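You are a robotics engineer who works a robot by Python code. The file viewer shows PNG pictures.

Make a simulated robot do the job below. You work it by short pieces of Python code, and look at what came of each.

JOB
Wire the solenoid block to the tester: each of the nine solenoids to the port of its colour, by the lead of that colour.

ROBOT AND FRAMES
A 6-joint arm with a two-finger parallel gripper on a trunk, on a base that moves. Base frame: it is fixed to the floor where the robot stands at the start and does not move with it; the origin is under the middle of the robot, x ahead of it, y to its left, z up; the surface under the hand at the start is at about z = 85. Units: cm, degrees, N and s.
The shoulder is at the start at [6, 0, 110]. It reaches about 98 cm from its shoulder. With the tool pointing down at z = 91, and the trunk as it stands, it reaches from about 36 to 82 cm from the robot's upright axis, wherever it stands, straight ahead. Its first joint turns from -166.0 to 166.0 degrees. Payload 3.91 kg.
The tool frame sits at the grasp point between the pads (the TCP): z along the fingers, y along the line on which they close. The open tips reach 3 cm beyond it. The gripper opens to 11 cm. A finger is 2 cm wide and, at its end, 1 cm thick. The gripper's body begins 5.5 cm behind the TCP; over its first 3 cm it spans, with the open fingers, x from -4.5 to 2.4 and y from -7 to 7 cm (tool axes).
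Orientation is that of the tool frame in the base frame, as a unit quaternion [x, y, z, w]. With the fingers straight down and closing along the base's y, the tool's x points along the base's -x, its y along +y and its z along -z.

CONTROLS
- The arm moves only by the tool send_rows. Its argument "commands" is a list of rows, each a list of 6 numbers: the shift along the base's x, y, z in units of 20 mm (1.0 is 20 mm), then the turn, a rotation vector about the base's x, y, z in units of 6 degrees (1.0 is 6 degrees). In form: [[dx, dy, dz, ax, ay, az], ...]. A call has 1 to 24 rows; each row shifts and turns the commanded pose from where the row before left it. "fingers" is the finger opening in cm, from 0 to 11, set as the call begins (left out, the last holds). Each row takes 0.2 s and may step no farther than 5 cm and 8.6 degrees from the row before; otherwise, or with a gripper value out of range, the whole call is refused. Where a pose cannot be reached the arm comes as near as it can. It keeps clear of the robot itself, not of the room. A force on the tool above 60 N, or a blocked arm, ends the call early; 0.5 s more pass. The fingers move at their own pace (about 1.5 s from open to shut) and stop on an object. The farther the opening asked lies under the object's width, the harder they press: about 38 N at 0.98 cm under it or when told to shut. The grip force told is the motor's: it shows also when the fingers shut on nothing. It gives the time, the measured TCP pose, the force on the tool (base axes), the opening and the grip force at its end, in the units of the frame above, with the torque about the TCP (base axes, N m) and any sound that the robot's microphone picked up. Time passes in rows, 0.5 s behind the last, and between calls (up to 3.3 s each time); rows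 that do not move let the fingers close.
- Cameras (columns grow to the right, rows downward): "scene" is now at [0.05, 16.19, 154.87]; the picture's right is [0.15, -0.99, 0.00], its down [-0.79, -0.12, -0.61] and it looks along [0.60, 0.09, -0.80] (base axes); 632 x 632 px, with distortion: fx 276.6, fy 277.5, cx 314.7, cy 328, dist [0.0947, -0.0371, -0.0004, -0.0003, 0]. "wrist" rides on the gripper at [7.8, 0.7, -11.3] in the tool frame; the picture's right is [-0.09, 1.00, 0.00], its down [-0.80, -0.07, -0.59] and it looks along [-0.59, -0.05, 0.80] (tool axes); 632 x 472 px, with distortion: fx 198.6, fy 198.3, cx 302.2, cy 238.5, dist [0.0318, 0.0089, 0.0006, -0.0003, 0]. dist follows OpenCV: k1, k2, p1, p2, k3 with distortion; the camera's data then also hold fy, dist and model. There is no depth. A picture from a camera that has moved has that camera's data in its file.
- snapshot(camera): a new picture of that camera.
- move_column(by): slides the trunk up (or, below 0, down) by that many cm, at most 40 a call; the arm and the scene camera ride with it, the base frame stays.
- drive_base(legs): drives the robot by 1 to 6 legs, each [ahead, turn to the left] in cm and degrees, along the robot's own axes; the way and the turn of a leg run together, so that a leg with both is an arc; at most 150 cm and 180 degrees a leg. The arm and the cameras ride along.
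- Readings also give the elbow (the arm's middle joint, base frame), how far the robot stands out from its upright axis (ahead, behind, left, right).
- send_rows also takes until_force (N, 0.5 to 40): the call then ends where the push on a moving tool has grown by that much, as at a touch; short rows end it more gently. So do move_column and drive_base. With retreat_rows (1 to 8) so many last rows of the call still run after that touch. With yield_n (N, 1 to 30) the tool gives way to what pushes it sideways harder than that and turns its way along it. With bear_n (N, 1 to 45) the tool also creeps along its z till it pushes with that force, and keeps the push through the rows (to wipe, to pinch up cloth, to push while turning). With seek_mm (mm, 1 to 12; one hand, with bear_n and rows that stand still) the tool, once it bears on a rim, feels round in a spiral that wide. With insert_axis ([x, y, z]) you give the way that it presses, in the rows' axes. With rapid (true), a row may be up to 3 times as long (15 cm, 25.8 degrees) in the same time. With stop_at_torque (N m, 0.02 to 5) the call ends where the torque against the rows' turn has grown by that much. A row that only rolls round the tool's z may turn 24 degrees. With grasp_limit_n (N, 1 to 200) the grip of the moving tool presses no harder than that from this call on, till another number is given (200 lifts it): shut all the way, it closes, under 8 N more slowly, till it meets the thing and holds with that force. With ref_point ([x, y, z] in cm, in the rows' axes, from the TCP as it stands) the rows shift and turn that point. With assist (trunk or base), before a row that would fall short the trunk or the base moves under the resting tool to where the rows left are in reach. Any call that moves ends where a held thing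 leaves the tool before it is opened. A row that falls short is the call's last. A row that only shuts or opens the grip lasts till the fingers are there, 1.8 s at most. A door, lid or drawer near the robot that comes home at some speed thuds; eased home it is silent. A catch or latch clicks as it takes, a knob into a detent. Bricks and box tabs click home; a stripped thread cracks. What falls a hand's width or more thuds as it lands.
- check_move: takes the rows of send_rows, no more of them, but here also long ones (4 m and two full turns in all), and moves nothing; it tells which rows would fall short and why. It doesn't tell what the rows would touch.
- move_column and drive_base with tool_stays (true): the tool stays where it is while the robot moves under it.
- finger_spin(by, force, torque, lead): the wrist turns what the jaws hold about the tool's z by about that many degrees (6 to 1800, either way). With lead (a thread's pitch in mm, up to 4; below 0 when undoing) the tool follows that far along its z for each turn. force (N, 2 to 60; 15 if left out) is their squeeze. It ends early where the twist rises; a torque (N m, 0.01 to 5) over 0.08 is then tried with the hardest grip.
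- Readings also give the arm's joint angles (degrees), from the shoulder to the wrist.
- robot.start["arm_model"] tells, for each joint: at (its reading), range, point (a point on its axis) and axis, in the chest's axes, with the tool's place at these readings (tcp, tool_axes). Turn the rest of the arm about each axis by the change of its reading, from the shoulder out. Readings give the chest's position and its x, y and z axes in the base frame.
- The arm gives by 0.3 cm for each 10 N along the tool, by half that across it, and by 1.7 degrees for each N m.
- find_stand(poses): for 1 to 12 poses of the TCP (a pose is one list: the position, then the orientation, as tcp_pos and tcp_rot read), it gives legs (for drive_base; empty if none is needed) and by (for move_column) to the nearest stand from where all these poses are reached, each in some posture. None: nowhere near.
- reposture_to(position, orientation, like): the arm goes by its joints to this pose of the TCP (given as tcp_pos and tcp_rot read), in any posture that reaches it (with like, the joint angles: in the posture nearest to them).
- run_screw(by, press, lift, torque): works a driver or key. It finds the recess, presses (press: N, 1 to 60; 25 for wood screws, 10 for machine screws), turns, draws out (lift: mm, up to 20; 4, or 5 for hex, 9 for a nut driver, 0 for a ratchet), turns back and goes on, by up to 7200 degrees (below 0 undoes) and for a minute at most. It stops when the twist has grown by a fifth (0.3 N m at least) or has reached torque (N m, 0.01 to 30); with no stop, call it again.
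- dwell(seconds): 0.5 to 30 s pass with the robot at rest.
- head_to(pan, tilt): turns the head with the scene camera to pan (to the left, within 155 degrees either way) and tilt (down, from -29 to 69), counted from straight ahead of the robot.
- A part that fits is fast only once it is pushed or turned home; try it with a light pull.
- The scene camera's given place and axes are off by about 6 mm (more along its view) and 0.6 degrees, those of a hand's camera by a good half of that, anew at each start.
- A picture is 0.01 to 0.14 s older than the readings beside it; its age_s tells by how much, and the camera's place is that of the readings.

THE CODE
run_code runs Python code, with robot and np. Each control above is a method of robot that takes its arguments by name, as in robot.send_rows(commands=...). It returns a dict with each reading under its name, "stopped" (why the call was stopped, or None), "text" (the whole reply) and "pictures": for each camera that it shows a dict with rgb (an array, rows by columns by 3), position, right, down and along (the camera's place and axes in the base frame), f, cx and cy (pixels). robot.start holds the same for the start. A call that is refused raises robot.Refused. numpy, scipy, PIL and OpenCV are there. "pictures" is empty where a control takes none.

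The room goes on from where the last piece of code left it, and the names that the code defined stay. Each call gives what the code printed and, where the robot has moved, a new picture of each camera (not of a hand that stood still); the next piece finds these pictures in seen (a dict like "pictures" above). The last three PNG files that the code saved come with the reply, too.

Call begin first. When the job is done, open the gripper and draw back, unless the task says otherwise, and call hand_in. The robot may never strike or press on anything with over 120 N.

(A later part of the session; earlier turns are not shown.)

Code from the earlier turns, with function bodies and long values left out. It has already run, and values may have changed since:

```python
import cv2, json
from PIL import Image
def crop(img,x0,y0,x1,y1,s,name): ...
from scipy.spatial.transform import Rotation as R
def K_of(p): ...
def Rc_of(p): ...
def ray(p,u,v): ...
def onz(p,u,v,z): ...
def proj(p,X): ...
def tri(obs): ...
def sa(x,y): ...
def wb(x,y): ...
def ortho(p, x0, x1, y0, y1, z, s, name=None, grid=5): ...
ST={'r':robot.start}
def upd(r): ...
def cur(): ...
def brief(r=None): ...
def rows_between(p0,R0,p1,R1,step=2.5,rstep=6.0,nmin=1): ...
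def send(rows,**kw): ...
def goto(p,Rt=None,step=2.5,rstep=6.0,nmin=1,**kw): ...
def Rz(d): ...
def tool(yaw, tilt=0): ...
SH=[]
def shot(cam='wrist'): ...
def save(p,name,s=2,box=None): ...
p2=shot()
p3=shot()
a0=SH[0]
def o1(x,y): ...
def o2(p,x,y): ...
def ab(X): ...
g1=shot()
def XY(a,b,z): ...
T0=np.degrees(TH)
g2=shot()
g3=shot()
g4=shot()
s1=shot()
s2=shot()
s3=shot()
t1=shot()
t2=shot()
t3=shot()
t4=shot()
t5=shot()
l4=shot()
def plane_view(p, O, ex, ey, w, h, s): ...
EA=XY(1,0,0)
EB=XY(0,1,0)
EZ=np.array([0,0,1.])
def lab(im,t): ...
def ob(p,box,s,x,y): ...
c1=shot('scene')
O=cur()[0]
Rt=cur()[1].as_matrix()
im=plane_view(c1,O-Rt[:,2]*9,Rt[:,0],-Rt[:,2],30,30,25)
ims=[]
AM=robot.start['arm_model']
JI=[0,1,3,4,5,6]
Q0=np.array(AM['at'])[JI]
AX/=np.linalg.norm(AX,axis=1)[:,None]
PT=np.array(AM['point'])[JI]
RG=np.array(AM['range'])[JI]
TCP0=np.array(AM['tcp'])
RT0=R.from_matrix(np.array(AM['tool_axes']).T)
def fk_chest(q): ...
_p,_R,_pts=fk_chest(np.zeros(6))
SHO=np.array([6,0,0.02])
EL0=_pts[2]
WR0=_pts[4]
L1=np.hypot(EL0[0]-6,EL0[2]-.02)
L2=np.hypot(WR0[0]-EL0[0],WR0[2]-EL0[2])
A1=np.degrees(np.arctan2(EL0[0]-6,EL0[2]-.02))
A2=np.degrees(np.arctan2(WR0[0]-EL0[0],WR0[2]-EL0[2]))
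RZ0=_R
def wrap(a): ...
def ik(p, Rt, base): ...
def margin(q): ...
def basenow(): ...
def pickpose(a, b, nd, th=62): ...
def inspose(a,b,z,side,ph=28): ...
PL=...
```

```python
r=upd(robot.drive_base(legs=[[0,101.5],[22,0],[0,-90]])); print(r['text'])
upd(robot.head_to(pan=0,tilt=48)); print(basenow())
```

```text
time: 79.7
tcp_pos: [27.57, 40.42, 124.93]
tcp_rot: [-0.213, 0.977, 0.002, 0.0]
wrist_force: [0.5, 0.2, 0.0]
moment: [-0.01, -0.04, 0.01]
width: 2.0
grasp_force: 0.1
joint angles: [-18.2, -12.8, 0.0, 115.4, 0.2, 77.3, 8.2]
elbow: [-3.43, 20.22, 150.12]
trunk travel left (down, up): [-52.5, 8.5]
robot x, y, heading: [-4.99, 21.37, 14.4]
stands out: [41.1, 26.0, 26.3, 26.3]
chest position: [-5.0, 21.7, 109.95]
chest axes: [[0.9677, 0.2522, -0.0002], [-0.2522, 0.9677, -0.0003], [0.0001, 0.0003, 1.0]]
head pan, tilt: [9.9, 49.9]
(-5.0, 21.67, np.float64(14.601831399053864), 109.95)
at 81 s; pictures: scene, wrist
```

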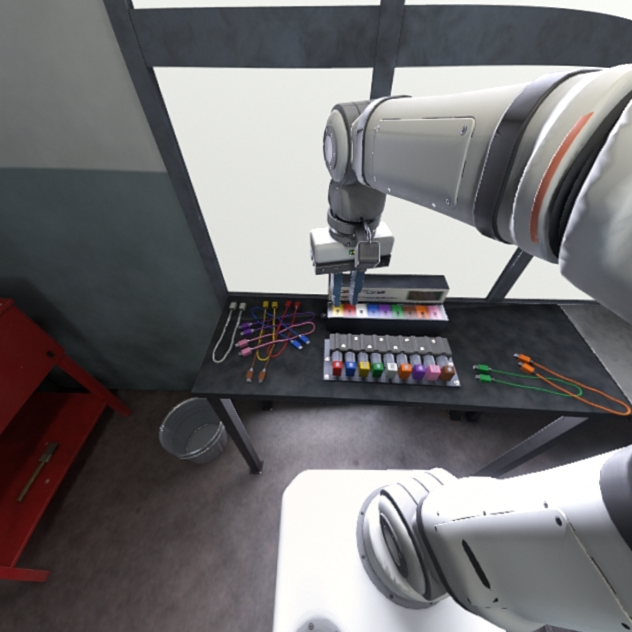

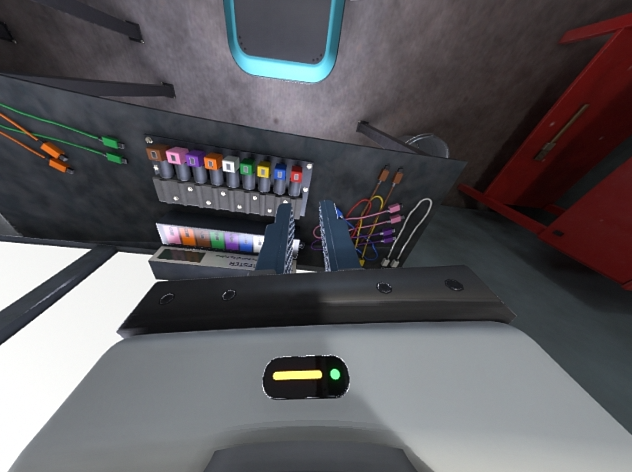

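```python
ZT=85.6
BOX={'table':(36.5,80,-120,75,60,ZT),'plate':(39.5,57,-0.8,38.4,85,86.4),'socks':(41.8,44.5,2.3,35.4,85,91.0),'block':(44,56,0.5,37,85,90.8),
     'shelf':(59.6,66.6,0.2,37.3,85,92.75),'panel':(66.6,74,0.2,37.3,85,99.0),'wall':(76,100,-200,200,0,250)}
def _box(x,y,z,n=1.0):
    g=[np.linspace(a,b,max(2,int(abs(b-a)/n)+1)) for a,b in (x,y,z)]
    return np.stack(np.meshgrid(*g),-1).reshape(-1,3)
def _cyl(r,z0,z1):
    return np.array([[r*np.cos(t),r*np.sin(t),z] for t in np.linspace(0,6.283,16) for z in np.linspace(z0,z1,5)])
HB={'body':_box((-2.4,2.4),(-6.3,6.3),(-11.5,-5.5),1.5),'box':_box((-4.5,-2.4),(-2.5,2.5),(-11.5,-6),1.5),'flange':_cyl(3.8,-11.5,-18),
    'wrist':np.vstack([_cyl(5.2,-17,-24)]),'cam':_box((6.3,10.6),(-1.6,3.0),(-14,-10.0),1.5)}
def handpts(w):
    d=dict(HB); d['fing']=np.vstack([_box((-1,1),(s*w/2,s*(w/2+1.0)),(0,3),1) for s in(1,-1)]+[_box((-1,1),(s*w/2,s*(w/2+1.7)),(-5.5,0),1) for s in(1,-1)]); return d
MAB=np.array([EA,EB,EZ])
def clear(p,Rt,w,skip=()):
    out=(99,'','')
    for n,pts in handpts(w).items():
        if n in skip: continue
        X=(Rt.apply(pts)+p)@MAB.T
        for bn,b in BOX.items():
            lo=np.array(b[0::2]);hi=np.array(b[1::2]); dd=np.maximum(lo-X,X-hi)
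            d=np.linalg.norm(np.maximum(dd,0),axis=1)+np.minimum(dd.max(1),0); m=d.min()
            if m<out[0]: out=(round(float(m),2),n,bn)
    return out
def qnow(): return np.array(ST['r']['joint angles'])[JI]
def path_rows(wps,step=2.5,rstep=6.0,start=None):
    p0,R0=start or cur(); rows=[]; poses=[]
    for p,Rt in wps:
        if Rt is None: Rt=R0
        rr=rows_between(p0,R0,p,Rt,step,rstep); rows+=rr
        for x in rr:
            p0=p0+2*np.array(x[:3]); R0=R.from_rotvec(np.radians(6*np.array(x[3:])))*R0; poses.append((p0,R0))
    return rows,poses
def check(poses,w=None,q=None,skip=()):
    q=qnow() if q is None else q; B=basenow(); w=ST['r']['width'] if w is None else w
    mm=999;mj=0;cl=(99,)
    for p,Rt in poses:
        s=ik(p,Rt,B)
        if not s: return dict(ok=False,why='reach',at=ab(p))
        s=[q+wrap(x-q) for x in s]; n=min(s,key=lambda x:np.abs(x-q).max())
        mj=max(mj,np.abs(n-q).max()); q=n; mm=min(mm,margin(q))
        c=clear(p,Rt,w,skip)
        if c[0]<cl[0]: cl=c
    return dict(ok=bool(mm>1 and mj<30),margin=round(mm),jump=round(mj),clear=cl,q=np.round(q))
def move(wps,minclear=0.8,step=2.5,rstep=6.0,skip=(),verbose=False,**kw):
    rows,poses=path_rows(wps,step,rstep); c=check(poses,max(kw.get('fingers',0),ST['r']['width']),skip=skip)
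    if verbose: print(c)
    if not c['ok'] or c['clear'][0]<minclear: raise RuntimeError('path refused '+str(c))
    r=send(rows,**kw)
    e=np.linalg.norm(cur()[0]-poses[-1][0]); er=np.degrees((cur()[1]*poses[-1][1].inv()).magnitude())
    if not r['stopped'] and (e>0.6 or er>2): print('OFF TARGET',e,er,r['text'])
    if r['stopped'] and 'until_force' not in kw: raise RuntimeError('stopped '+r['text'])
    return r
def Tl(yaw,tilt=0): return tool(T0+yaw,tilt)
CAL=[]
def cal(*wps):
    move(wps); upd(robot.dwell(seconds=0.5)); CAL.append(shot())
cal((XY(47,27,99),Tl(0,0)))
cal((XY(47,11,99),Tl(0,0)))
cal((XY(46,10,99),Tl(-45,10)))
cal((XY(43,8,98),Tl(-90,15)))
cal((XY(43,19,98),Tl(-90,15)))
cal((XY(52,12,103),Tl(-90,0)))
cal((XY(61,8,103),Tl(-90,20)))
cal((XY(61,19,103),Tl(-90,20)))
cal((XY(63,12,104),Tl(-40,0)))
cal((XY(64,19,104),Tl(0,-15)))
cal((XY(63,26,104),Tl(40,0)))
cal((XY(61,30,103),Tl(90,20)))
cal((XY(61,19,103),Tl(90,20)))
cal((XY(52,26,103),Tl(90,0)))
cal((XY(43,30,98),Tl(90,15)))
cal((XY(43,19,98),Tl(90,15)))
cal((XY(46,27,99),Tl(45,10)))
cal((XY(46,19,98),Tl(0,-25)))
cal((XY(53,19,100),Tl(0,20)))
rows=[lab(plane_view(p,XY(43.1,18.8,91.03),-EB,EA,36,2.4,20),p['i']) for p in CAL]
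rows2=[lab(plane_view(p,XY(62.2,18.8,92.75),-EB,EA,36,2.4,20),p['i']) for p in CAL]
Image.fromarray(np.hstack([np.vstack(rows),np.vstack(rows2)])).save('a.png')
```

```text
at 127 s; pictures: scene, wrist, a.png
```

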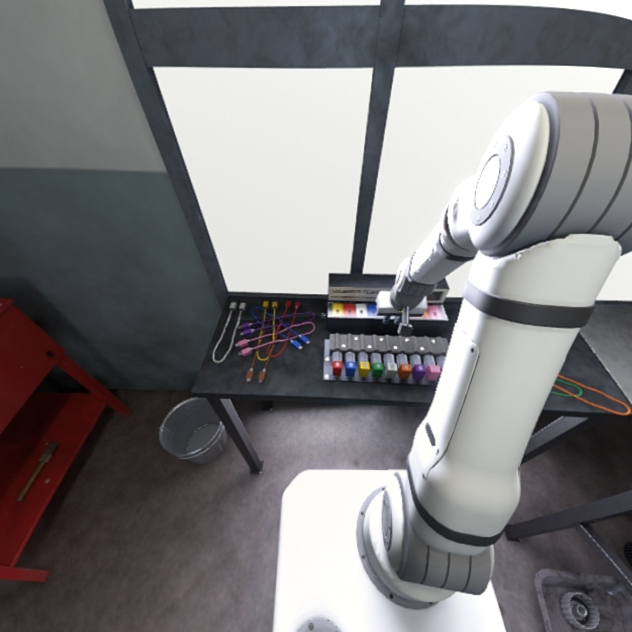

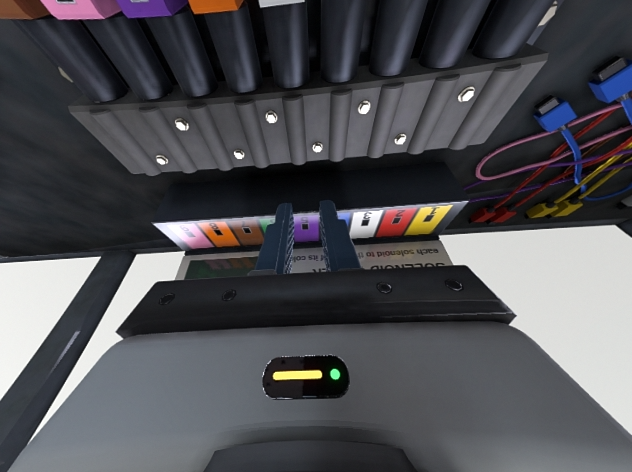

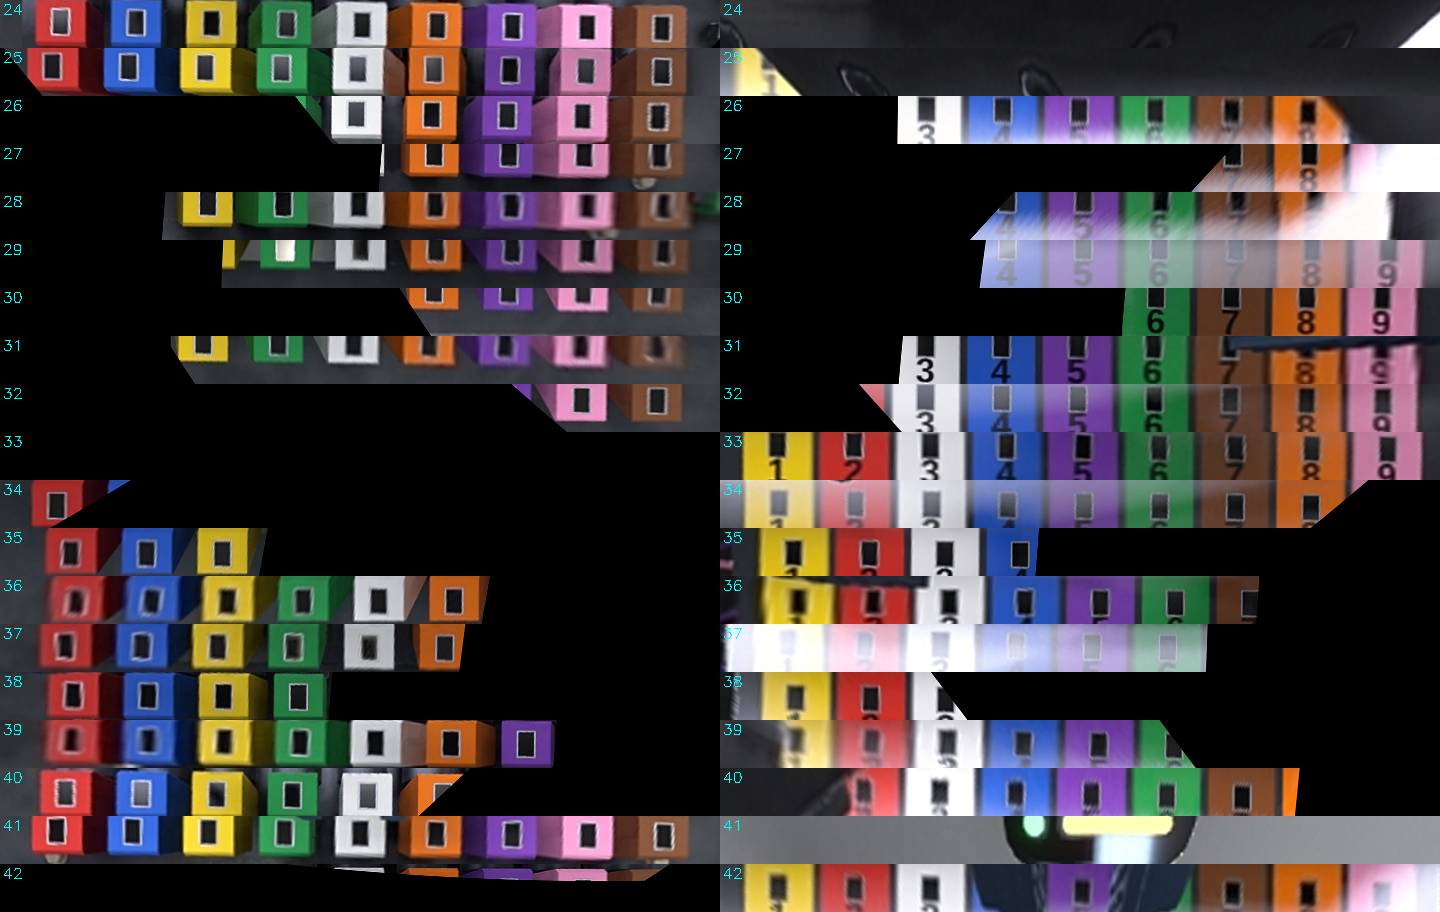

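```python
from scipy.optimize import least_squares
def slot_find(p,O,rad=1.0,s=40):
    im=plane_view(p,O,-EB,EA,2*rad+1.4,2*rad+2.0,s).astype(np.float32)
    g=im.max(2)
    if (g==0).mean()>0.25: return None
    xs=(np.arange(int(1.2*s))+.5)/s-.6; ys=(np.arange(int(1.8*s))+.5)/s-.9
    t=np.ones((len(ys),len(xs)),np.float32); t[np.ix_(abs(ys)<.62,abs(xs)<.35)]=0; t=cv2.GaussianBlur(t,(0,0),2)
    m=cv2.matchTemplate(g,t,cv2.TM_CCOEFF_NORMED); _,v,_,(x,y)=cv2.minMaxLoc(m)
    if x in(0,m.shape[1]-1) or y in (0,m.shape[0]-1): return None
    dx=(m[y,x-1]-m[y,x+1])/(2*(m[y,x-1]-2*m[y,x]+m[y,x+1])); dy=(m[y-1,x]-m[y+1,x])/(2*(m[y-1,x]-2*m[y,x]+m[y+1,x]))
    cx=(x+dx+t.shape[1]/2-g.shape[1]/2)/s; cy=(y+dy+t.shape[0]/2-g.shape[0]/2)/s
    X=np.array(O)-EB*cx-EA*cy
    return X,v
OBS=[]
VIEWS=CAL+[a0,p2,p3,s1,s2,s3,t1,t2,t3,t4,t5]
for vi,p in enumerate(VIEWS):
    for row,(a,z) in enumerate([(43.2,91.03),(62.4,92.75)]):
        for k in range(9):
            O=XY(a,3.6+3.8*k,z); uv=proj(p,O)[0]
            if not(8<uv[0]<624 and 8<uv[1]<262): continue
            f=slot_find(p,O)
            if f and f[1]>0.72: OBS.append((vi,row,k,proj(p,f[0])[0]))
print(len(OBS))
def corr(p,c,e=None):
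    q=dict(p); Rc=Rc_of(p); U,_,Vt=np.linalg.svd(Rc); Rc=U@Vt
    pos=np.array(p['position'],float)+Rc.T@c[:3]; Rn=R.from_rotvec(np.radians(c[3:6])).as_matrix()@Rc
    if e is not None:
        Re=R.from_rotvec(np.radians(e[3:])).as_matrix(); pos=p['tcp']+Re@(pos-p['tcp'])+e[:3]; Rn=Rn@Re.T
    q['position']=pos; q['right'],q['down'],q['along']=Rn; return q
def rowpt(g,row,k):
    a,b,z,an=g[4*row:4*row+4]; d=(k-4)*g[8]
    return XY(a-d*np.sin(np.radians(an)),b+d*np.cos(np.radians(an)),z)
NV=len(VIEWS); NC=len(CAL)
def res(x):
    c=x[:6]; g=x[6:15]; off=x[15:18]; E=x[18:].reshape(-1,6); out=[]
    cams=[corr(p,c,E[i]+(np.r_[off,0,0,0] if i>=NC else 0)) for i,p in enumerate(VIEWS)]
    for vi,row,k,uv in OBS: out+=list((proj(cams[vi],rowpt(g,row,k))[0]-uv)/0.3)
    return np.r_[out,(E/[.04,.04,.04,.15,.15,.15]).ravel(),off/0.3,c/[.4,.4,.4,.5,.5,.5]]
x0=np.r_[np.zeros(6),43.1,18.8,91.03,0,62.2,18.8,92.75,0,3.8,np.zeros(3+6*NV)]
sol=least_squares(res,x0,loss='soft_l1',max_nfev=25); x=sol.x
np.set_printoptions(precision=3)
print('cam',x[:6],'geom',x[6:15],'off',x[15:18]); rr=res(x)[:2*len(OBS)]*.3; print('rms px',np.sqrt(np.mean(rr**2)),np.median(abs(rr)))
E=x[18:].reshape(-1,6); print(E.std(0)); print(np.sqrt(np.diag(np.linalg.inv(sol.jac.T@sol.jac)))[:18])
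CC=x[:6].copy(); GEO=x[6:15].copy()
rows=[lab(plane_view(corr(p,CC),rowpt(GEO,0,4),-EB,EA,36,2.4,20),p['i']) for p in CAL]
rows2=[lab(plane_view(corr(p,CC),rowpt(GEO,1,4),-EB,EA,36,2.4,20),p['i']) for p in CAL]
Image.fromarray(np.hstack([np.vstack(rows),np.vstack(rows2)])).save('a.png')
```

```text
267
cam [-0.282 -0.012  0.645 -0.271 -0.07   0.453] geom [43.421 18.445 90.395 -0.048 62.652 18.434 92.208  0.014  3.799] off [ 0.033  0.023 -0.017]
rms px 0.1811737657516879 0.06108483702206513
[0.053 0.06  0.034 0.066 0.072 0.066]
[0.022 0.05  0.048 0.063 0.055 0.057 0.019 0.02  0.066 0.066 0.023 0.023 0.067 0.07  0.004 0.025 0.026 0.024]
at 127 s; pictures: a.png
```

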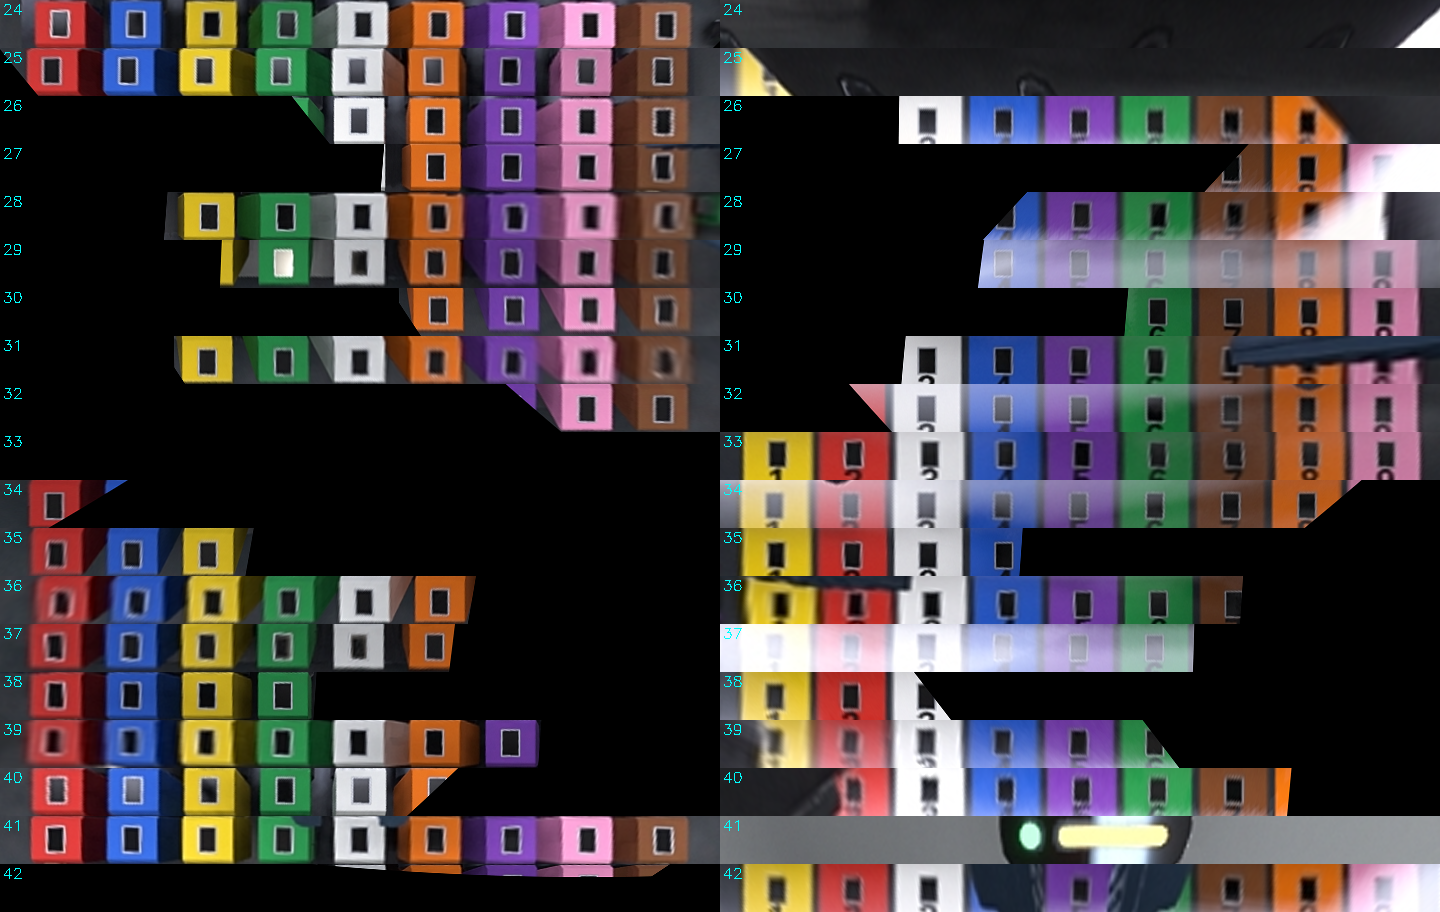

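```python
_raw=list(SH)
def C(p): 
    if p.get('cor'): return p
    q=corr(p,CC); q['cor']=True; return q
def tc(o): return tri([(C(a),u,v) for a,u,v in o])
for n,o in [('panelTR',[o1(881,235),ob(t4,(130,50),3,268,253)]),('panelTL',[o1(228,279),ob(t5,(150,50),3,705,213)]),('shelfFR',[o1(932,411),ob(t4,(130,50),3,422,72)]),('shelfFL',[o1(192,470),ob(t5,(150,50),3,527,62)])]:
    X,e=tc(o); print(n,ab(X),np.round(e,2))
ims=[]
for z in (86.0,86.2,86.4):
    ims.append(np.hstack([plane_view(C(p),XY(47.3,-7.8,z),-EB,EA,6,4,50) for p in (g1,g2,g3,g4)]))
im=np.vstack(ims)
for i in range(3):
    for j in range(4):
        for x in range(-2,3):
            for y in (-1,0,1): cv2.drawMarker(im,(j*300+150+50*x,i*200+100+50*y),(255,0,0),cv2.MARKER_CROSS,5,1)
Image.fromarray(im).save('a.png')
# camera in tool frame
ps=[];Rs=[]
for p in VIEWS:
    q=C(p); ps.append(p['R'].inv().apply(q['position']-p['tcp'])); Rs.append(p['R'].inv()*R.from_matrix(Rc_of(q).T))
CT=np.mean(ps,0); CR=R.concatenate(Rs).mean(); print(CT,np.std(ps,0),CR.as_matrix().T)
def toolcam(p):
    q=dict(p); q['position']=CT; q['right'],q['down'],q['along']=CR.as_matrix().T; return q
p=toolcam(CAL[8]); im=plane_view(p,[1,0,0],[0,1,0],[0,0,1],8,10,60)
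for y in range(-3,4):
    for z in range(-4,5): cv2.drawMarker(im,(240+60*y,300-60*z),(255,0,0),cv2.MARKER_CROSS,5,1)
Image.fromarray(im).save('b.png')
```

```text
panelTR [66.899  0.217 98.645] [0.09 0.09]
panelTL [66.954 36.657 98.64 ] [0.1 0.1]
shelfFR [59.995  0.226 92.309] [0.08 0.08]
shelfFL [60.091 36.608 92.366] [0.09 0.09]
[  7.451   0.356 -10.858] [0.092 0.104 0.078] [[-0.081  0.997  0.004]
 [-0.805 -0.063 -0.591]
 [-0.588 -0.051  0.807]]
at 127 s; pictures: a.png, b.png
```

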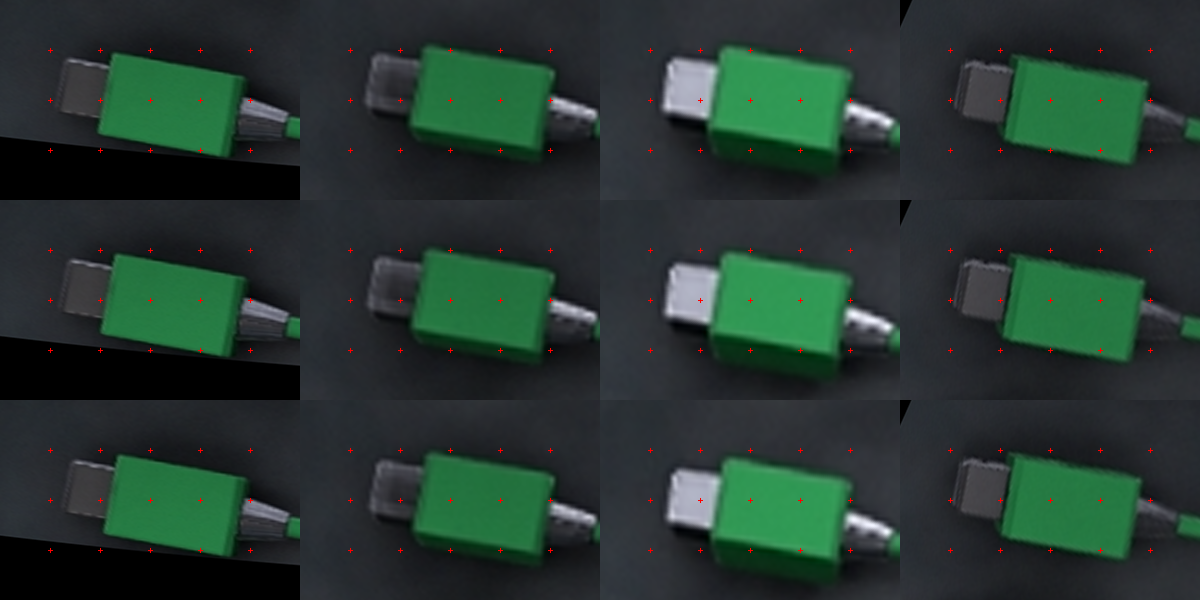

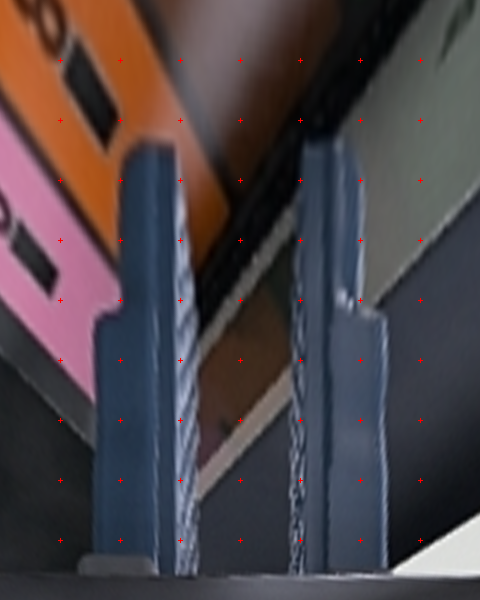

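```python
BOX.update({'table':(36.5,80,-120,75,60,85.0),'plate':(39.8,57,-1.0,38.0,84,85.8),'socks':(42.1,44.7,2.0,34.9,84,90.4),'block':(44,56,0.3,36.7,84,90.3),
     'shelf':(60.0,66.9,0.2,36.7,84,92.25),'panel':(66.9,74,0.2,36.7,84,98.65)})
def wshot():
    return C(shot())
move([(XY(45,44,100),Tl(0,0)),(XY(41,44,89),Tl(0,0))])
r=goto(XY(41,44,87.3),step=0.2,until_force=3); brief(); 
move([(XY(41,44,95),Tl(0,0))],minclear=-1)
SV=[]
for a,b,z,yaw,t in [(46,52,96,0,-10),(55,58,97,10,-15),(66,52,98,20,-15),(66,63,96,20,-15)]:
    move([(XY(a,b,z),Tl(yaw,t))]); SV.append(wshot())
def topview(p,a0,a1,b0,b1,z=86.25,s=24,grid=5):
    im=plane_view(p,XY((a0+a1)/2,(b0+b1)/2,z),-EB,EA,b1-b0,a1-a0,s)
    if grid:
        for a in np.arange(np.ceil(a0/grid)*grid,a1,grid):
            r=int((a1-a)*s); cv2.putText(im,'%g'%a,(2,r+4),0,0.45,(0,255,255),1)
            for b in np.arange(np.ceil(b0/grid)*grid,b1,grid): cv2.drawMarker(im,(int((b1-b)*s),r),(0,255,255),cv2.MARKER_CROSS,5,1)
        for b in np.arange(np.ceil(b0/grid)*grid,b1,grid): cv2.putText(im,'%g'%b,(int((b1-b)*s)-8,14),0,0.45,(0,255,255),1)
    return im
def show(im,name='a.png'): Image.fromarray(im).save(name)
show(np.vstack([topview(SV[2],57,78,35,75),topview(SV[1],36,57,35,75)]))
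```

```text
STOPPED: stopped in row 7: the force on the tool changed by as much as was asked; the commanded pose now lies on the row's line, as far along as the tool got
t 132.9 pos [31.53, 51.25, 88.05] rot [-0.098, 0.995, 0.002, -0.001] F [0.4, 0.1, 1.1] M [-0.04, 0.02, -0.03] w 1.99 g 0.1 q [-27.8, 32.6, 0.0, 126.2, 0.7, 21.0, 30.5] stop stopped in row 7: the force on the tool changed by as much as was asked; the commanded pose now lies on the row's line, as far along as the tool got {}
Traceback (most recent call last):
  File "code17", line 11, in <module>
    move([(XY(a,b,z),Tl(yaw,t))]); SV.append(wshot())
    ~~~~^^^^^^^^^^^^^^^^^^^^^^^^^
  File "code14", line 48, in move
    if not c['ok'] or c['clear'][0]<minclear: raise RuntimeError('path refused '+str(c))
                                              ^^^^^^^^^^^^^^^^^^^^^^^^^^^^^^^^^^^^^^^^^^
RuntimeError: path refused {'ok': True, 'margin': 30, 'jump': 5, 'clear': (-0.82, 'wrist', 'wall'), 'q': array([-22.,  60.,  50.,   1.,  85.,   5.])}
at 137 s; pictures: scene, wrist
```

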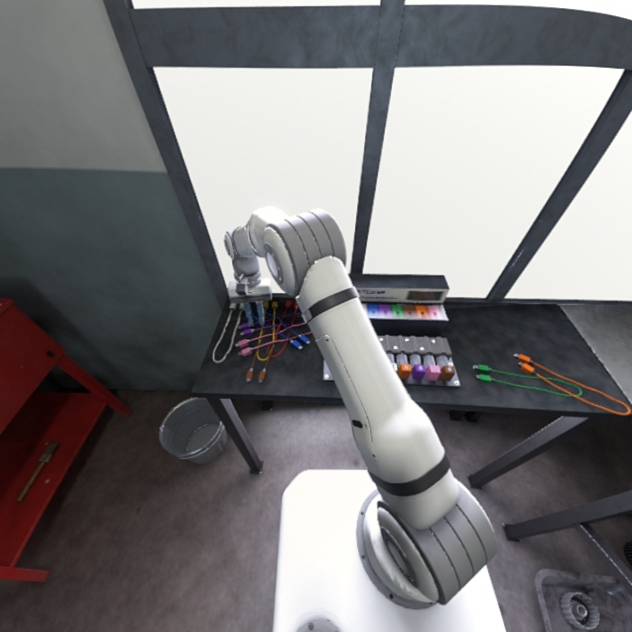

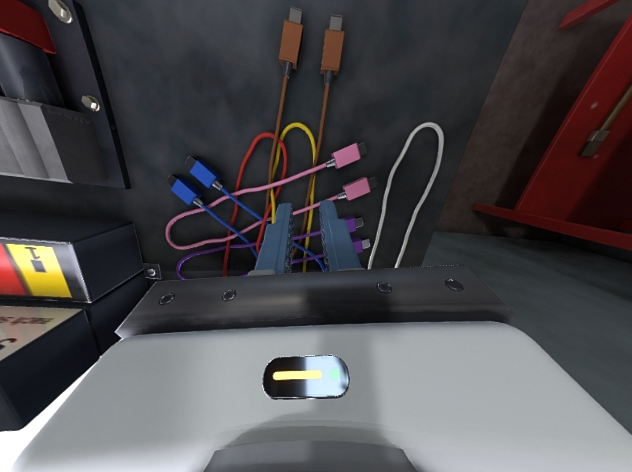

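```python
ZT=85.05
def wshot():
    return C(shot())
def topview(p,a0,a1,b0,b1,z=86.25,s=24,grid=5):
    im=plane_view(p,XY((a0+a1)/2,(b0+b1)/2,z),-EB,EA,b1-b0,a1-a0,s)
    if grid:
        for a in np.arange(np.ceil(a0/grid)*grid,a1,grid):
            r=int((a1-a)*s); cv2.putText(im,'%g'%a,(2,r+4),0,0.45,(0,255,255),1)
            for b in np.arange(np.ceil(b0/grid)*grid,b1,grid): cv2.drawMarker(im,(int((b1-b)*s),r),(0,255,255),cv2.MARKER_CROSS,5,1)
        for b in np.arange(np.ceil(b0/grid)*grid,b1,grid): cv2.putText(im,'%g'%b,(int((b1-b)*s)-8,14),0,0.45,(0,255,255),1)
    return im
def show(im,name='a.png'): Image.fromarray(im).save(name)
for a,b,z,yaw,t in [(66,60,97,90,0),(66,69,96,90,0)]:
    move([(XY(a,b,z),Tl(yaw,t))]); SV.append(wshot())
show(np.vstack([topview(SV[3],62,80,38,75),topview(SV[1],36,62,38,75)]))
show(topview(SV[2],57,80,36,62),'b.png')
```

```text
at 141 s; pictures: scene, wrist, a.png, b.png
```

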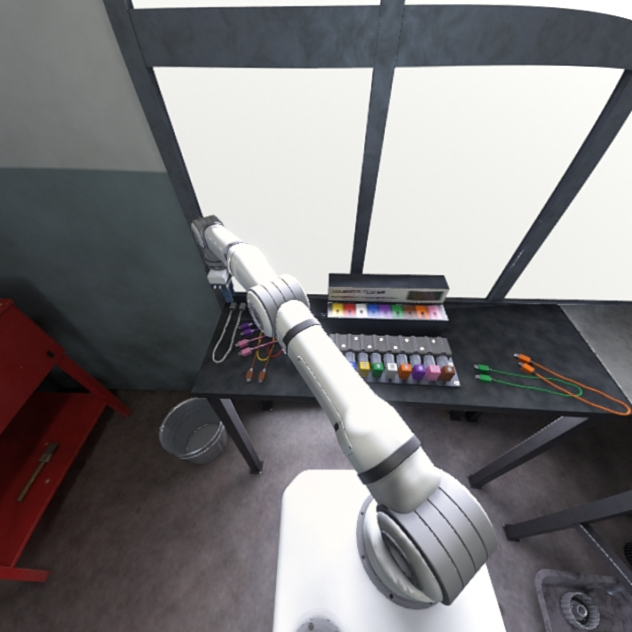

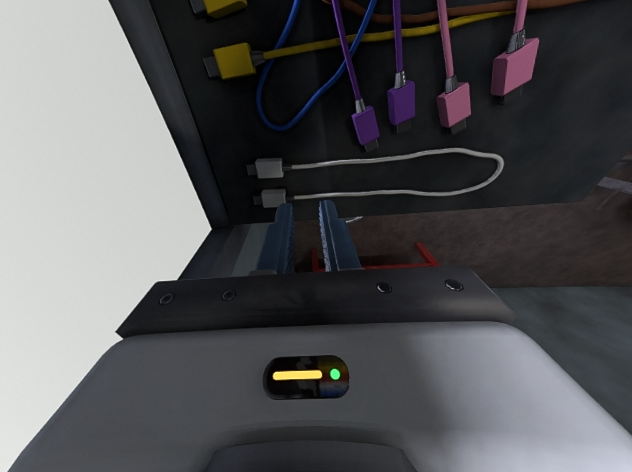

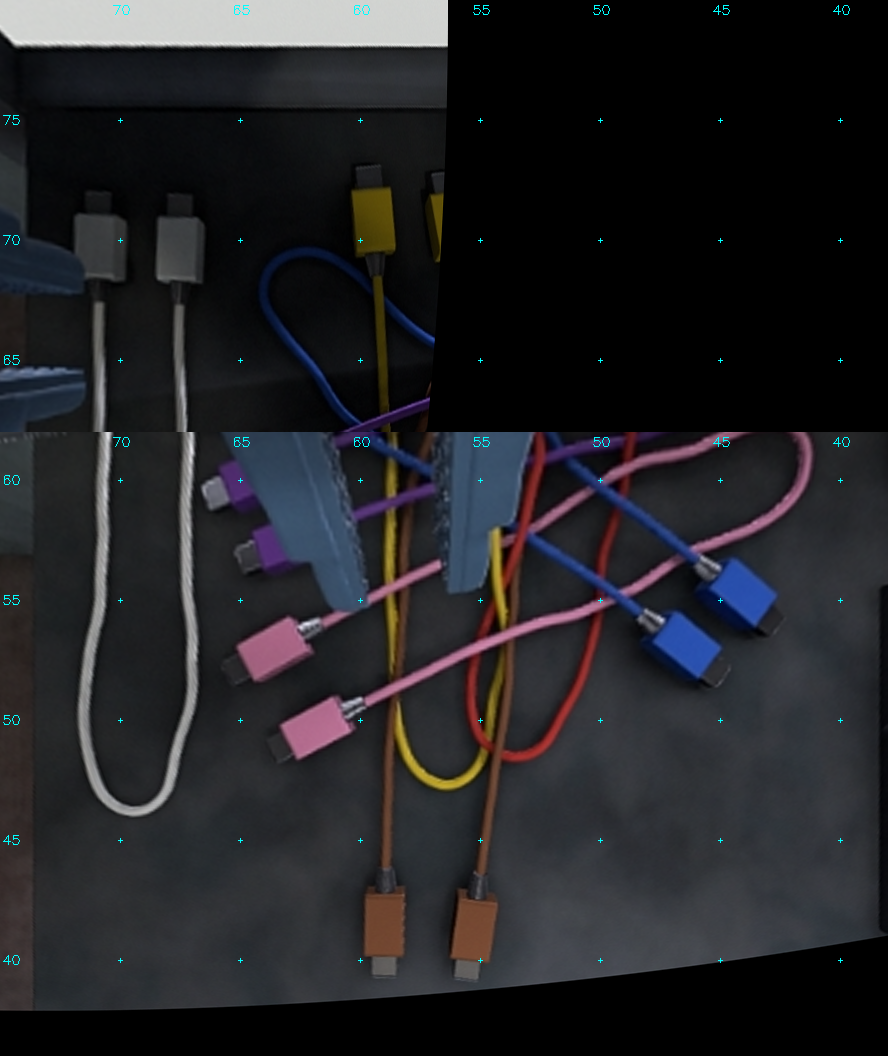

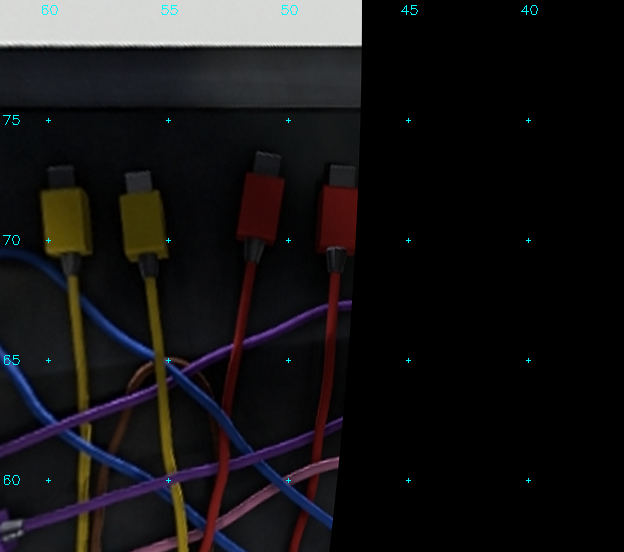

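```python
from scipy.optimize import minimize
from scipy.ndimage import map_coordinates
PLn,PW,PH=2.6,1.6,1.2
CORN=np.array([[x*PLn/2,y*PW/2,z*PH/2] for x in(-1,1) for y in(-1,1) for z in(-1,1)])
NOSE=np.array([[x,y*.55,z*.25] for x in(1.3,2.2) for y in(-1,1) for z in(-1,1)])
HUE={'red':(0,9),'orange':(22,9),'brown':(22,10),'yellow':(51,10),'green':(138,20),'blue':(222,9),'purple':(272,16),'pink':(328,16)}
def colmap(p,col):
    im=p['rgb'].astype(np.float32)/255; hsv=cv2.cvtColor(im,cv2.COLOR_RGB2HSV); ch=im.max(2)-im.min(2)
    if col=='white': return np.clip(im.min(2)-2*ch,0,1)
    h,w=HUE[col]; d=np.abs((hsv[...,0]-h+180)%360-180)
    S=ch*np.clip((2*w-d)/w,0,1)
    if col=='blue': S=S*np.clip((hsv[...,1]-0.5)/0.2,0,1)
    return S
def hull(p,c,Rp,pts=CORN):
    uv=proj(p,Rp.apply(pts)+c).astype(np.float32); return cv2.convexHull(uv)[:,0,:]
def edge_score(S,h,d):
    a=h; b=np.roll(h,-1,0); L=np.linalg.norm(b-a,axis=1)+1e-6; t=np.linspace(.08,.92,9)
    n=np.stack([(b-a)[:,1],-(b-a)[:,0]],1)/L[:,None]; n*=np.sign(np.sum(n*((a+b)/2-h.mean(0)),1))[:,None]
    Pp=a[:,None]+t[None,:,None]*(b-a)[:,None]; o=(Pp+d*n[:,None]).reshape(-1,2); i=(Pp-d*n[:,None]).reshape(-1,2)
    v=map_coordinates(S,[i[:,1],i[:,0]],order=1)-map_coordinates(S,[o[:,1],o[:,0]],order=1)
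    return float((v.reshape(len(a),-1).mean(1)*L).sum()/L.sum())
def flatpose(x,roll=0): return XY(x[0],x[1],ZT+(PH if roll==0 else PW)/2),Rz(T0+x[2])*R.from_euler('x',roll,degrees=True)
def fit_flat(ps,col,a,b,nd,roll=0):
    ps=ps if isinstance(ps,list) else [ps]; Ss=[]
    for p in ps:
        S=colmap(p,col); u,v=proj(p,XY(a,b,86.0))[0].astype(int); ref=np.percentile(S[max(v-6,0):v+7,max(u-6,0):u+7],70)
        Ss.append(np.clip(S/(0.6*ref+1e-3),0,1))
    x=np.array([a,b,nd],float)
    for sg,d in((2.5,3),(1.2,1.8),(.6,1.2)):
        Sb=[cv2.GaussianBlur(S,(0,0),sg) for S in Ss]
        f=lambda x:-np.mean([edge_score(S,hull(p,*flatpose(x,roll)),d) for S,p in zip(Sb,ps)])
        o=minimize(f,x,method='Nelder-Mead',options=dict(initial_simplex=x+np.vstack([np.zeros(3),np.diag([.2,.2,6])]),xatol=.005,fatol=1e-4)); x=o.x
    return x,-o.fun
def overlay(p,c,Rp,half=40,s=4,extra=()):
    u,v=proj(p,c)[0]; x0=int(np.clip(u-half,0,632-2*half)); y0=int(np.clip(v-half,0,472-2*half))
    im=cv2.resize(p['rgb'][y0:y0+2*half,x0:x0+2*half],None,fx=s,fy=s,interpolation=cv2.INTER_CUBIC)
    g=min(2.5,200/max(np.percentile(im,97),1)); im=np.clip(im*max(g,1),0,255).astype(np.uint8)
    for pts,col in((CORN,(0,255,255)),(NOSE,(255,255,0))):
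        h=((hull(p,c,Rp,pts)-[x0,y0]+.5)*s-.5).round().astype(np.int32); cv2.polylines(im,[h],True,col,1)
    for X in extra:
        h=((proj(p,X)-[x0,y0]+.5)*s-.5).round().astype(np.int32); cv2.polylines(im,[h],True,(255,0,0),1)
    return im
ims=[]
for p,col,g in [(SV[2],'yellow',(70.7,56.1,5)),(SV[2],'yellow',(70.9,59.5,3)),(SV[3],'yellow',(70.9,59.5,3)),(SV[2],'red',(71.4,51.1,-8)),(SV[3],'white',(69.8,67.6,0)),(SV[1],'blue',(53,46.4,-130)),(SV[1],'brown',(41.4,55.3,175)),(SV[1],'pink',(49.7,61.8,120))]:
    x,sc=fit_flat(p,col,*g); print(col,x,sc); ims.append(overlay(p,*flatpose(x),half=32))
show(np.vstack([np.hstack(ims[:4]),np.hstack(ims[4:])]))
def jwps(p1,R1,n=8,start=None,q0=None,br=0):
    p0,R0=start or cur(); q0=qnow() if q0 is None else q0; B=basenow(); q1=ik(p1,R1,B)[br]; w=[]
    for s in np.linspace(0,1,n+1)[1:-1]:
        w.append((p0+(np.array(p1)-p0)*s,Rz(B[2])*fk_chest(q0+(q1-q0)*s)[1]))
    return w+[(np.array(p1),R1)]
```

```text
yellow [70.714 56.1    5.491] 0.7106155157089233
yellow [70.849 59.427  4.124] 0.7076300382614136
yellow [70.903 59.389  4.95 ] 0.695030152797699
red [71.452 51.113 -9.098] 0.6321256160736084
white [69.659 67.63  -2.191] 0.6351303458213806
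blue [  53.237   46.322 -130.011] 0.541753888130188
brown [ 41.21   55.205 171.765] 0.6933360695838928
pink [ 49.638  61.903 118.987] 0.6533319354057312
at 141 s; pictures: a.png
```

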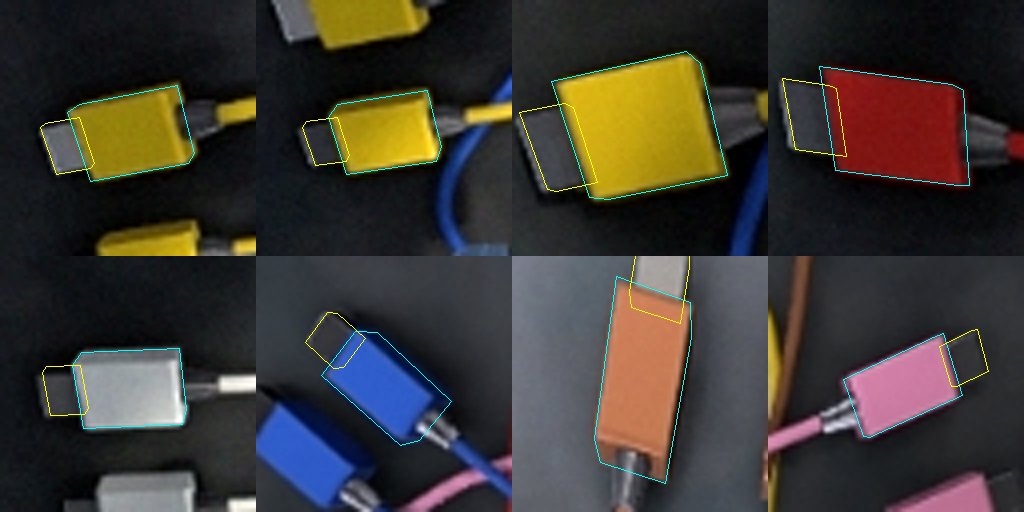

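```python
THP=62
def grasp_pose(x,dz=0,th=None,n=0.45):
    th=THP if th is None else th
    Rt=Tl(x[2]+180,-th); nd=Rz(T0+x[2]).apply([1,0,0])
    tip=XY(x[0],x[1],ZT+0.1+np.sin(np.radians(th))+dz)+n*nd
    return tip-3*Rt.as_matrix()[:,2],Rt
xg=np.array([70.71,56.1,5.5])
move([(XY(62,58,100),None)])
move(jwps(*grasp_pose(xg,8),n=10),verbose=True,fingers=2.5)
move([grasp_pose(xg,2.5)],verbose=True); brief()
p=wshot(); x,sc=fit_flat(p,'yellow',*xg); print(x,sc); show(overlay(p,*flatpose(x),half=60))
```

```text
{'ok': True, 'margin': 32, 'jump': 8, 'clear': (4.16, 'fing', 'wall'), 'q': array([ -32.,   47.,  100., -132.,   36.,  -27.])}
{'ok': True, 'margin': 27, 'jump': 2, 'clear': (2.65, 'fing', 'table'), 'q': array([ -32.,   54.,   99., -137.,   39.,  -21.])}
t 148.6 pos [55.99, 68.44, 90.0] rot [0.848, 0.126, 0.509, -0.078] F [0.6, -0.1, -0.2] M [-0.01, 0.02, 0.0] w 2.47 g 0.0 q [-31.9, 53.8, 0.0, 98.5, -137.0, 39.3, -20.8] stop None {}
[70.675 56.019  7.199] 0.6650623083114624
at 149 s; pictures: scene, wrist, a.png
```

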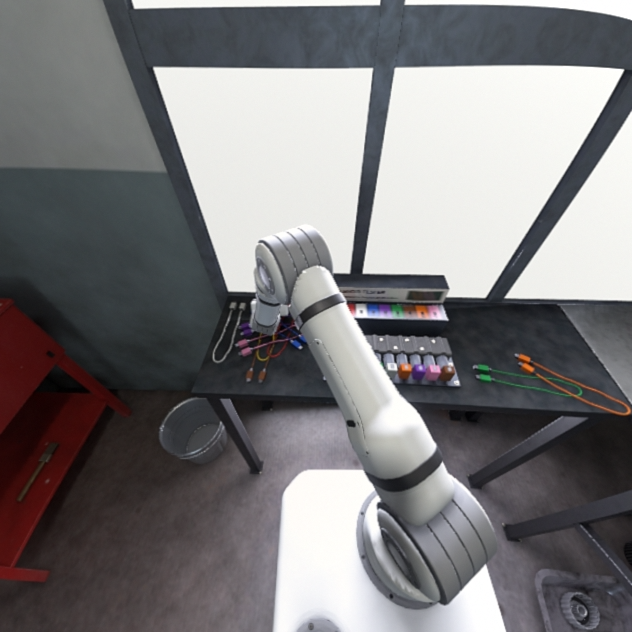

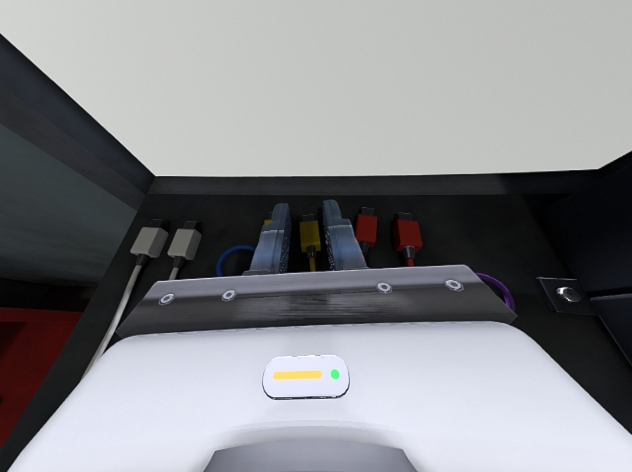

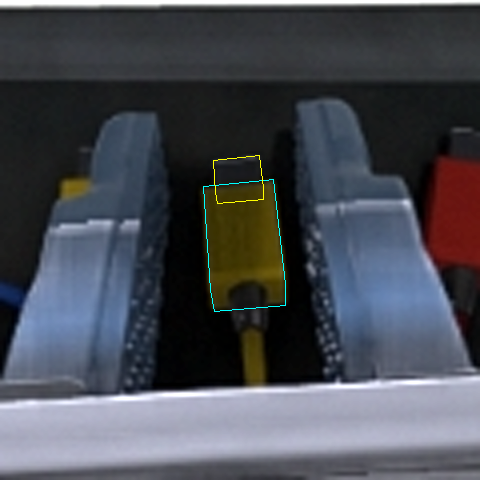

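```python
xg=np.array([70.69,56.05,6.3])
move([grasp_pose(xg,0.5)],minclear=0)
pg,Rg=grasp_pose(xg,-0.45)
r=goto(pg,Rg,step=0.1,until_force=3); brief(); print('dz at touch',cur()[0][2]-grasp_pose(xg,0)[0][2])
p=wshot(); show(overlay(p,*flatpose(xg),half=40))
```

```text
STOPPED: stopped in row 10: the force on the tool changed by as much as was asked; the commanded pose now lies on the row's line, as far along as the tool got
t 152.0 pos [55.95, 68.42, 87.29] rot [0.846, 0.131, 0.511, -0.079] F [-0.9, -0.2, 1.3] M [-0.01, 0.02, 0.01] w 2.47 g 0.1 q [-31.7, 56.9, 0.0, 97.7, -139.7, 41.0, -18.3] stop stopped in row 10: the force on the tool changed by as much as was asked; the commanded pose now lies on the row's line, as far along as the tool got {}
dz at touch -0.1513622812165778
at 152 s; pictures: scene, wrist, a.png
```

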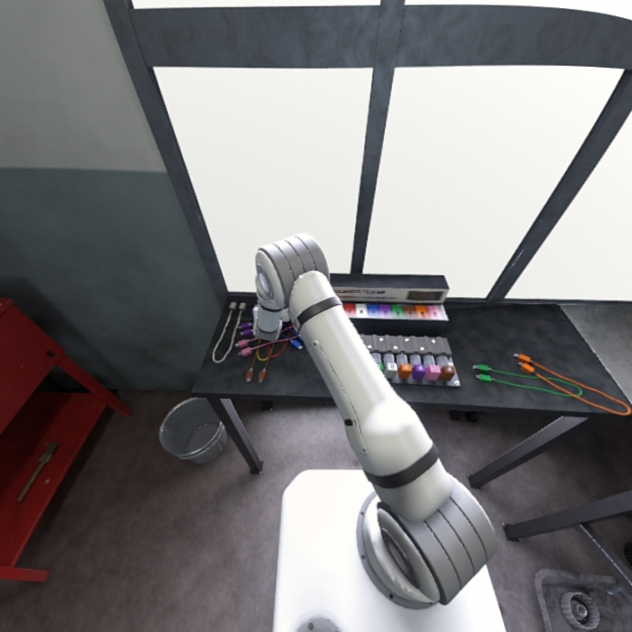

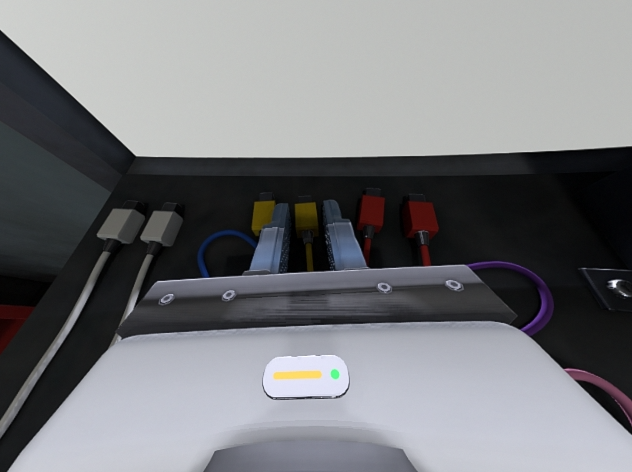

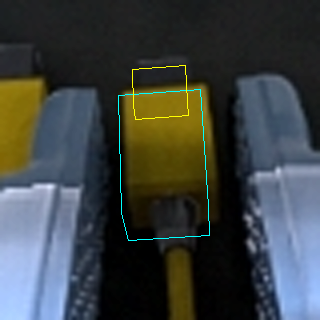

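```python
Z6=[0,0,0,0,0,0]
def shift(d,n=1,**kw): return send([list(np.array(d)/n/2)+[0,0,0]]*n,**kw)
shift([0,0,0.08])
send([Z6]*4,fingers=0); brief()
def inhand_nom(th=None,n=0.45):
    th=THP if th is None else th
    pt,Rt=grasp_pose([50,50,0],-0.05,th,n); c,Rp=flatpose([50,50,0]); return Rt.inv().apply(c-pt),Rt.inv()*Rp
def fit_hand(p,col,c0,R0_):
    # shift along the plug's axis and across, and turn in its plane
    q=toolcam(p); S=colmap(p,col); u,v=proj(q,c0)[0].astype(int); ref=np.percentile(S[v-6:v+7,u-6:u+7],70); S=np.clip(S/(0.6*ref+1e-3),0,1)
    pose=lambda x:(c0+R0_.apply([x[0],x[1],0]),R0_*Rz(x[2]))
    x=np.zeros(3)
    for sg,d in((1.5,2),(.6,1.2)):
        Sb=cv2.GaussianBlur(S,(0,0),sg)
        o=minimize(lambda x:-edge_score(Sb,hull(q,*pose(x)),d),x,method='Nelder-Mead',options=dict(initial_simplex=x+np.vstack([np.zeros(3),np.diag([.15,.1,3])]),xatol=.005,fatol=1e-4)); x=o.x
    return x,-o.fun,pose(x)
c0,Rh=inhand_nom(); print(c0,Rh.as_matrix())
pa=wshot(); xa=fit_hand(pa,'yellow',c0,Rh); print(xa[:2])
shift([0,0,8],8); brief()
pb=wshot(); xb=fit_hand(pb,'yellow',c0,Rh); print(xb[:2])
show(np.hstack([overlay(toolcam(pa),*xa[2],half=30,s=6),overlay(toolcam(pb),*xb[2],half=30,s=6)]))
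```

```text
t 153.9 pos [55.97, 68.42, 87.33] rot [0.847, 0.131, 0.509, -0.079] F [-0.5, -0.1, 0.3] M [-0.01, 0.03, 0.01] w 1.44 g 37.9 q [-31.7, 56.8, 0.0, 97.7, -139.6, 40.9, -18.3] stop None {}
[-0.505  0.     2.759] [[ 0.469 -0.     0.883]
 [-0.    -1.    -0.   ]
 [ 0.883 -0.    -0.469]]
(array([-0.153,  0.025, -0.51 ]), np.float64(0.5329721570014954))
t 156.0 pos [55.96, 68.31, 95.38] rot [0.847, 0.131, 0.509, -0.079] F [-0.6, 0.6, 0.0] M [0.02, 0.0, 0.0] w 1.44 g 38.6 q [-31.7, 47.3, 0.0, 100.6, -133.8, 36.1, -25.7] stop None {}
(array([-0.127,  0.024, -0.469]), np.float64(0.7026267051696777))
at 156 s; pictures: scene, wrist, a.png
```

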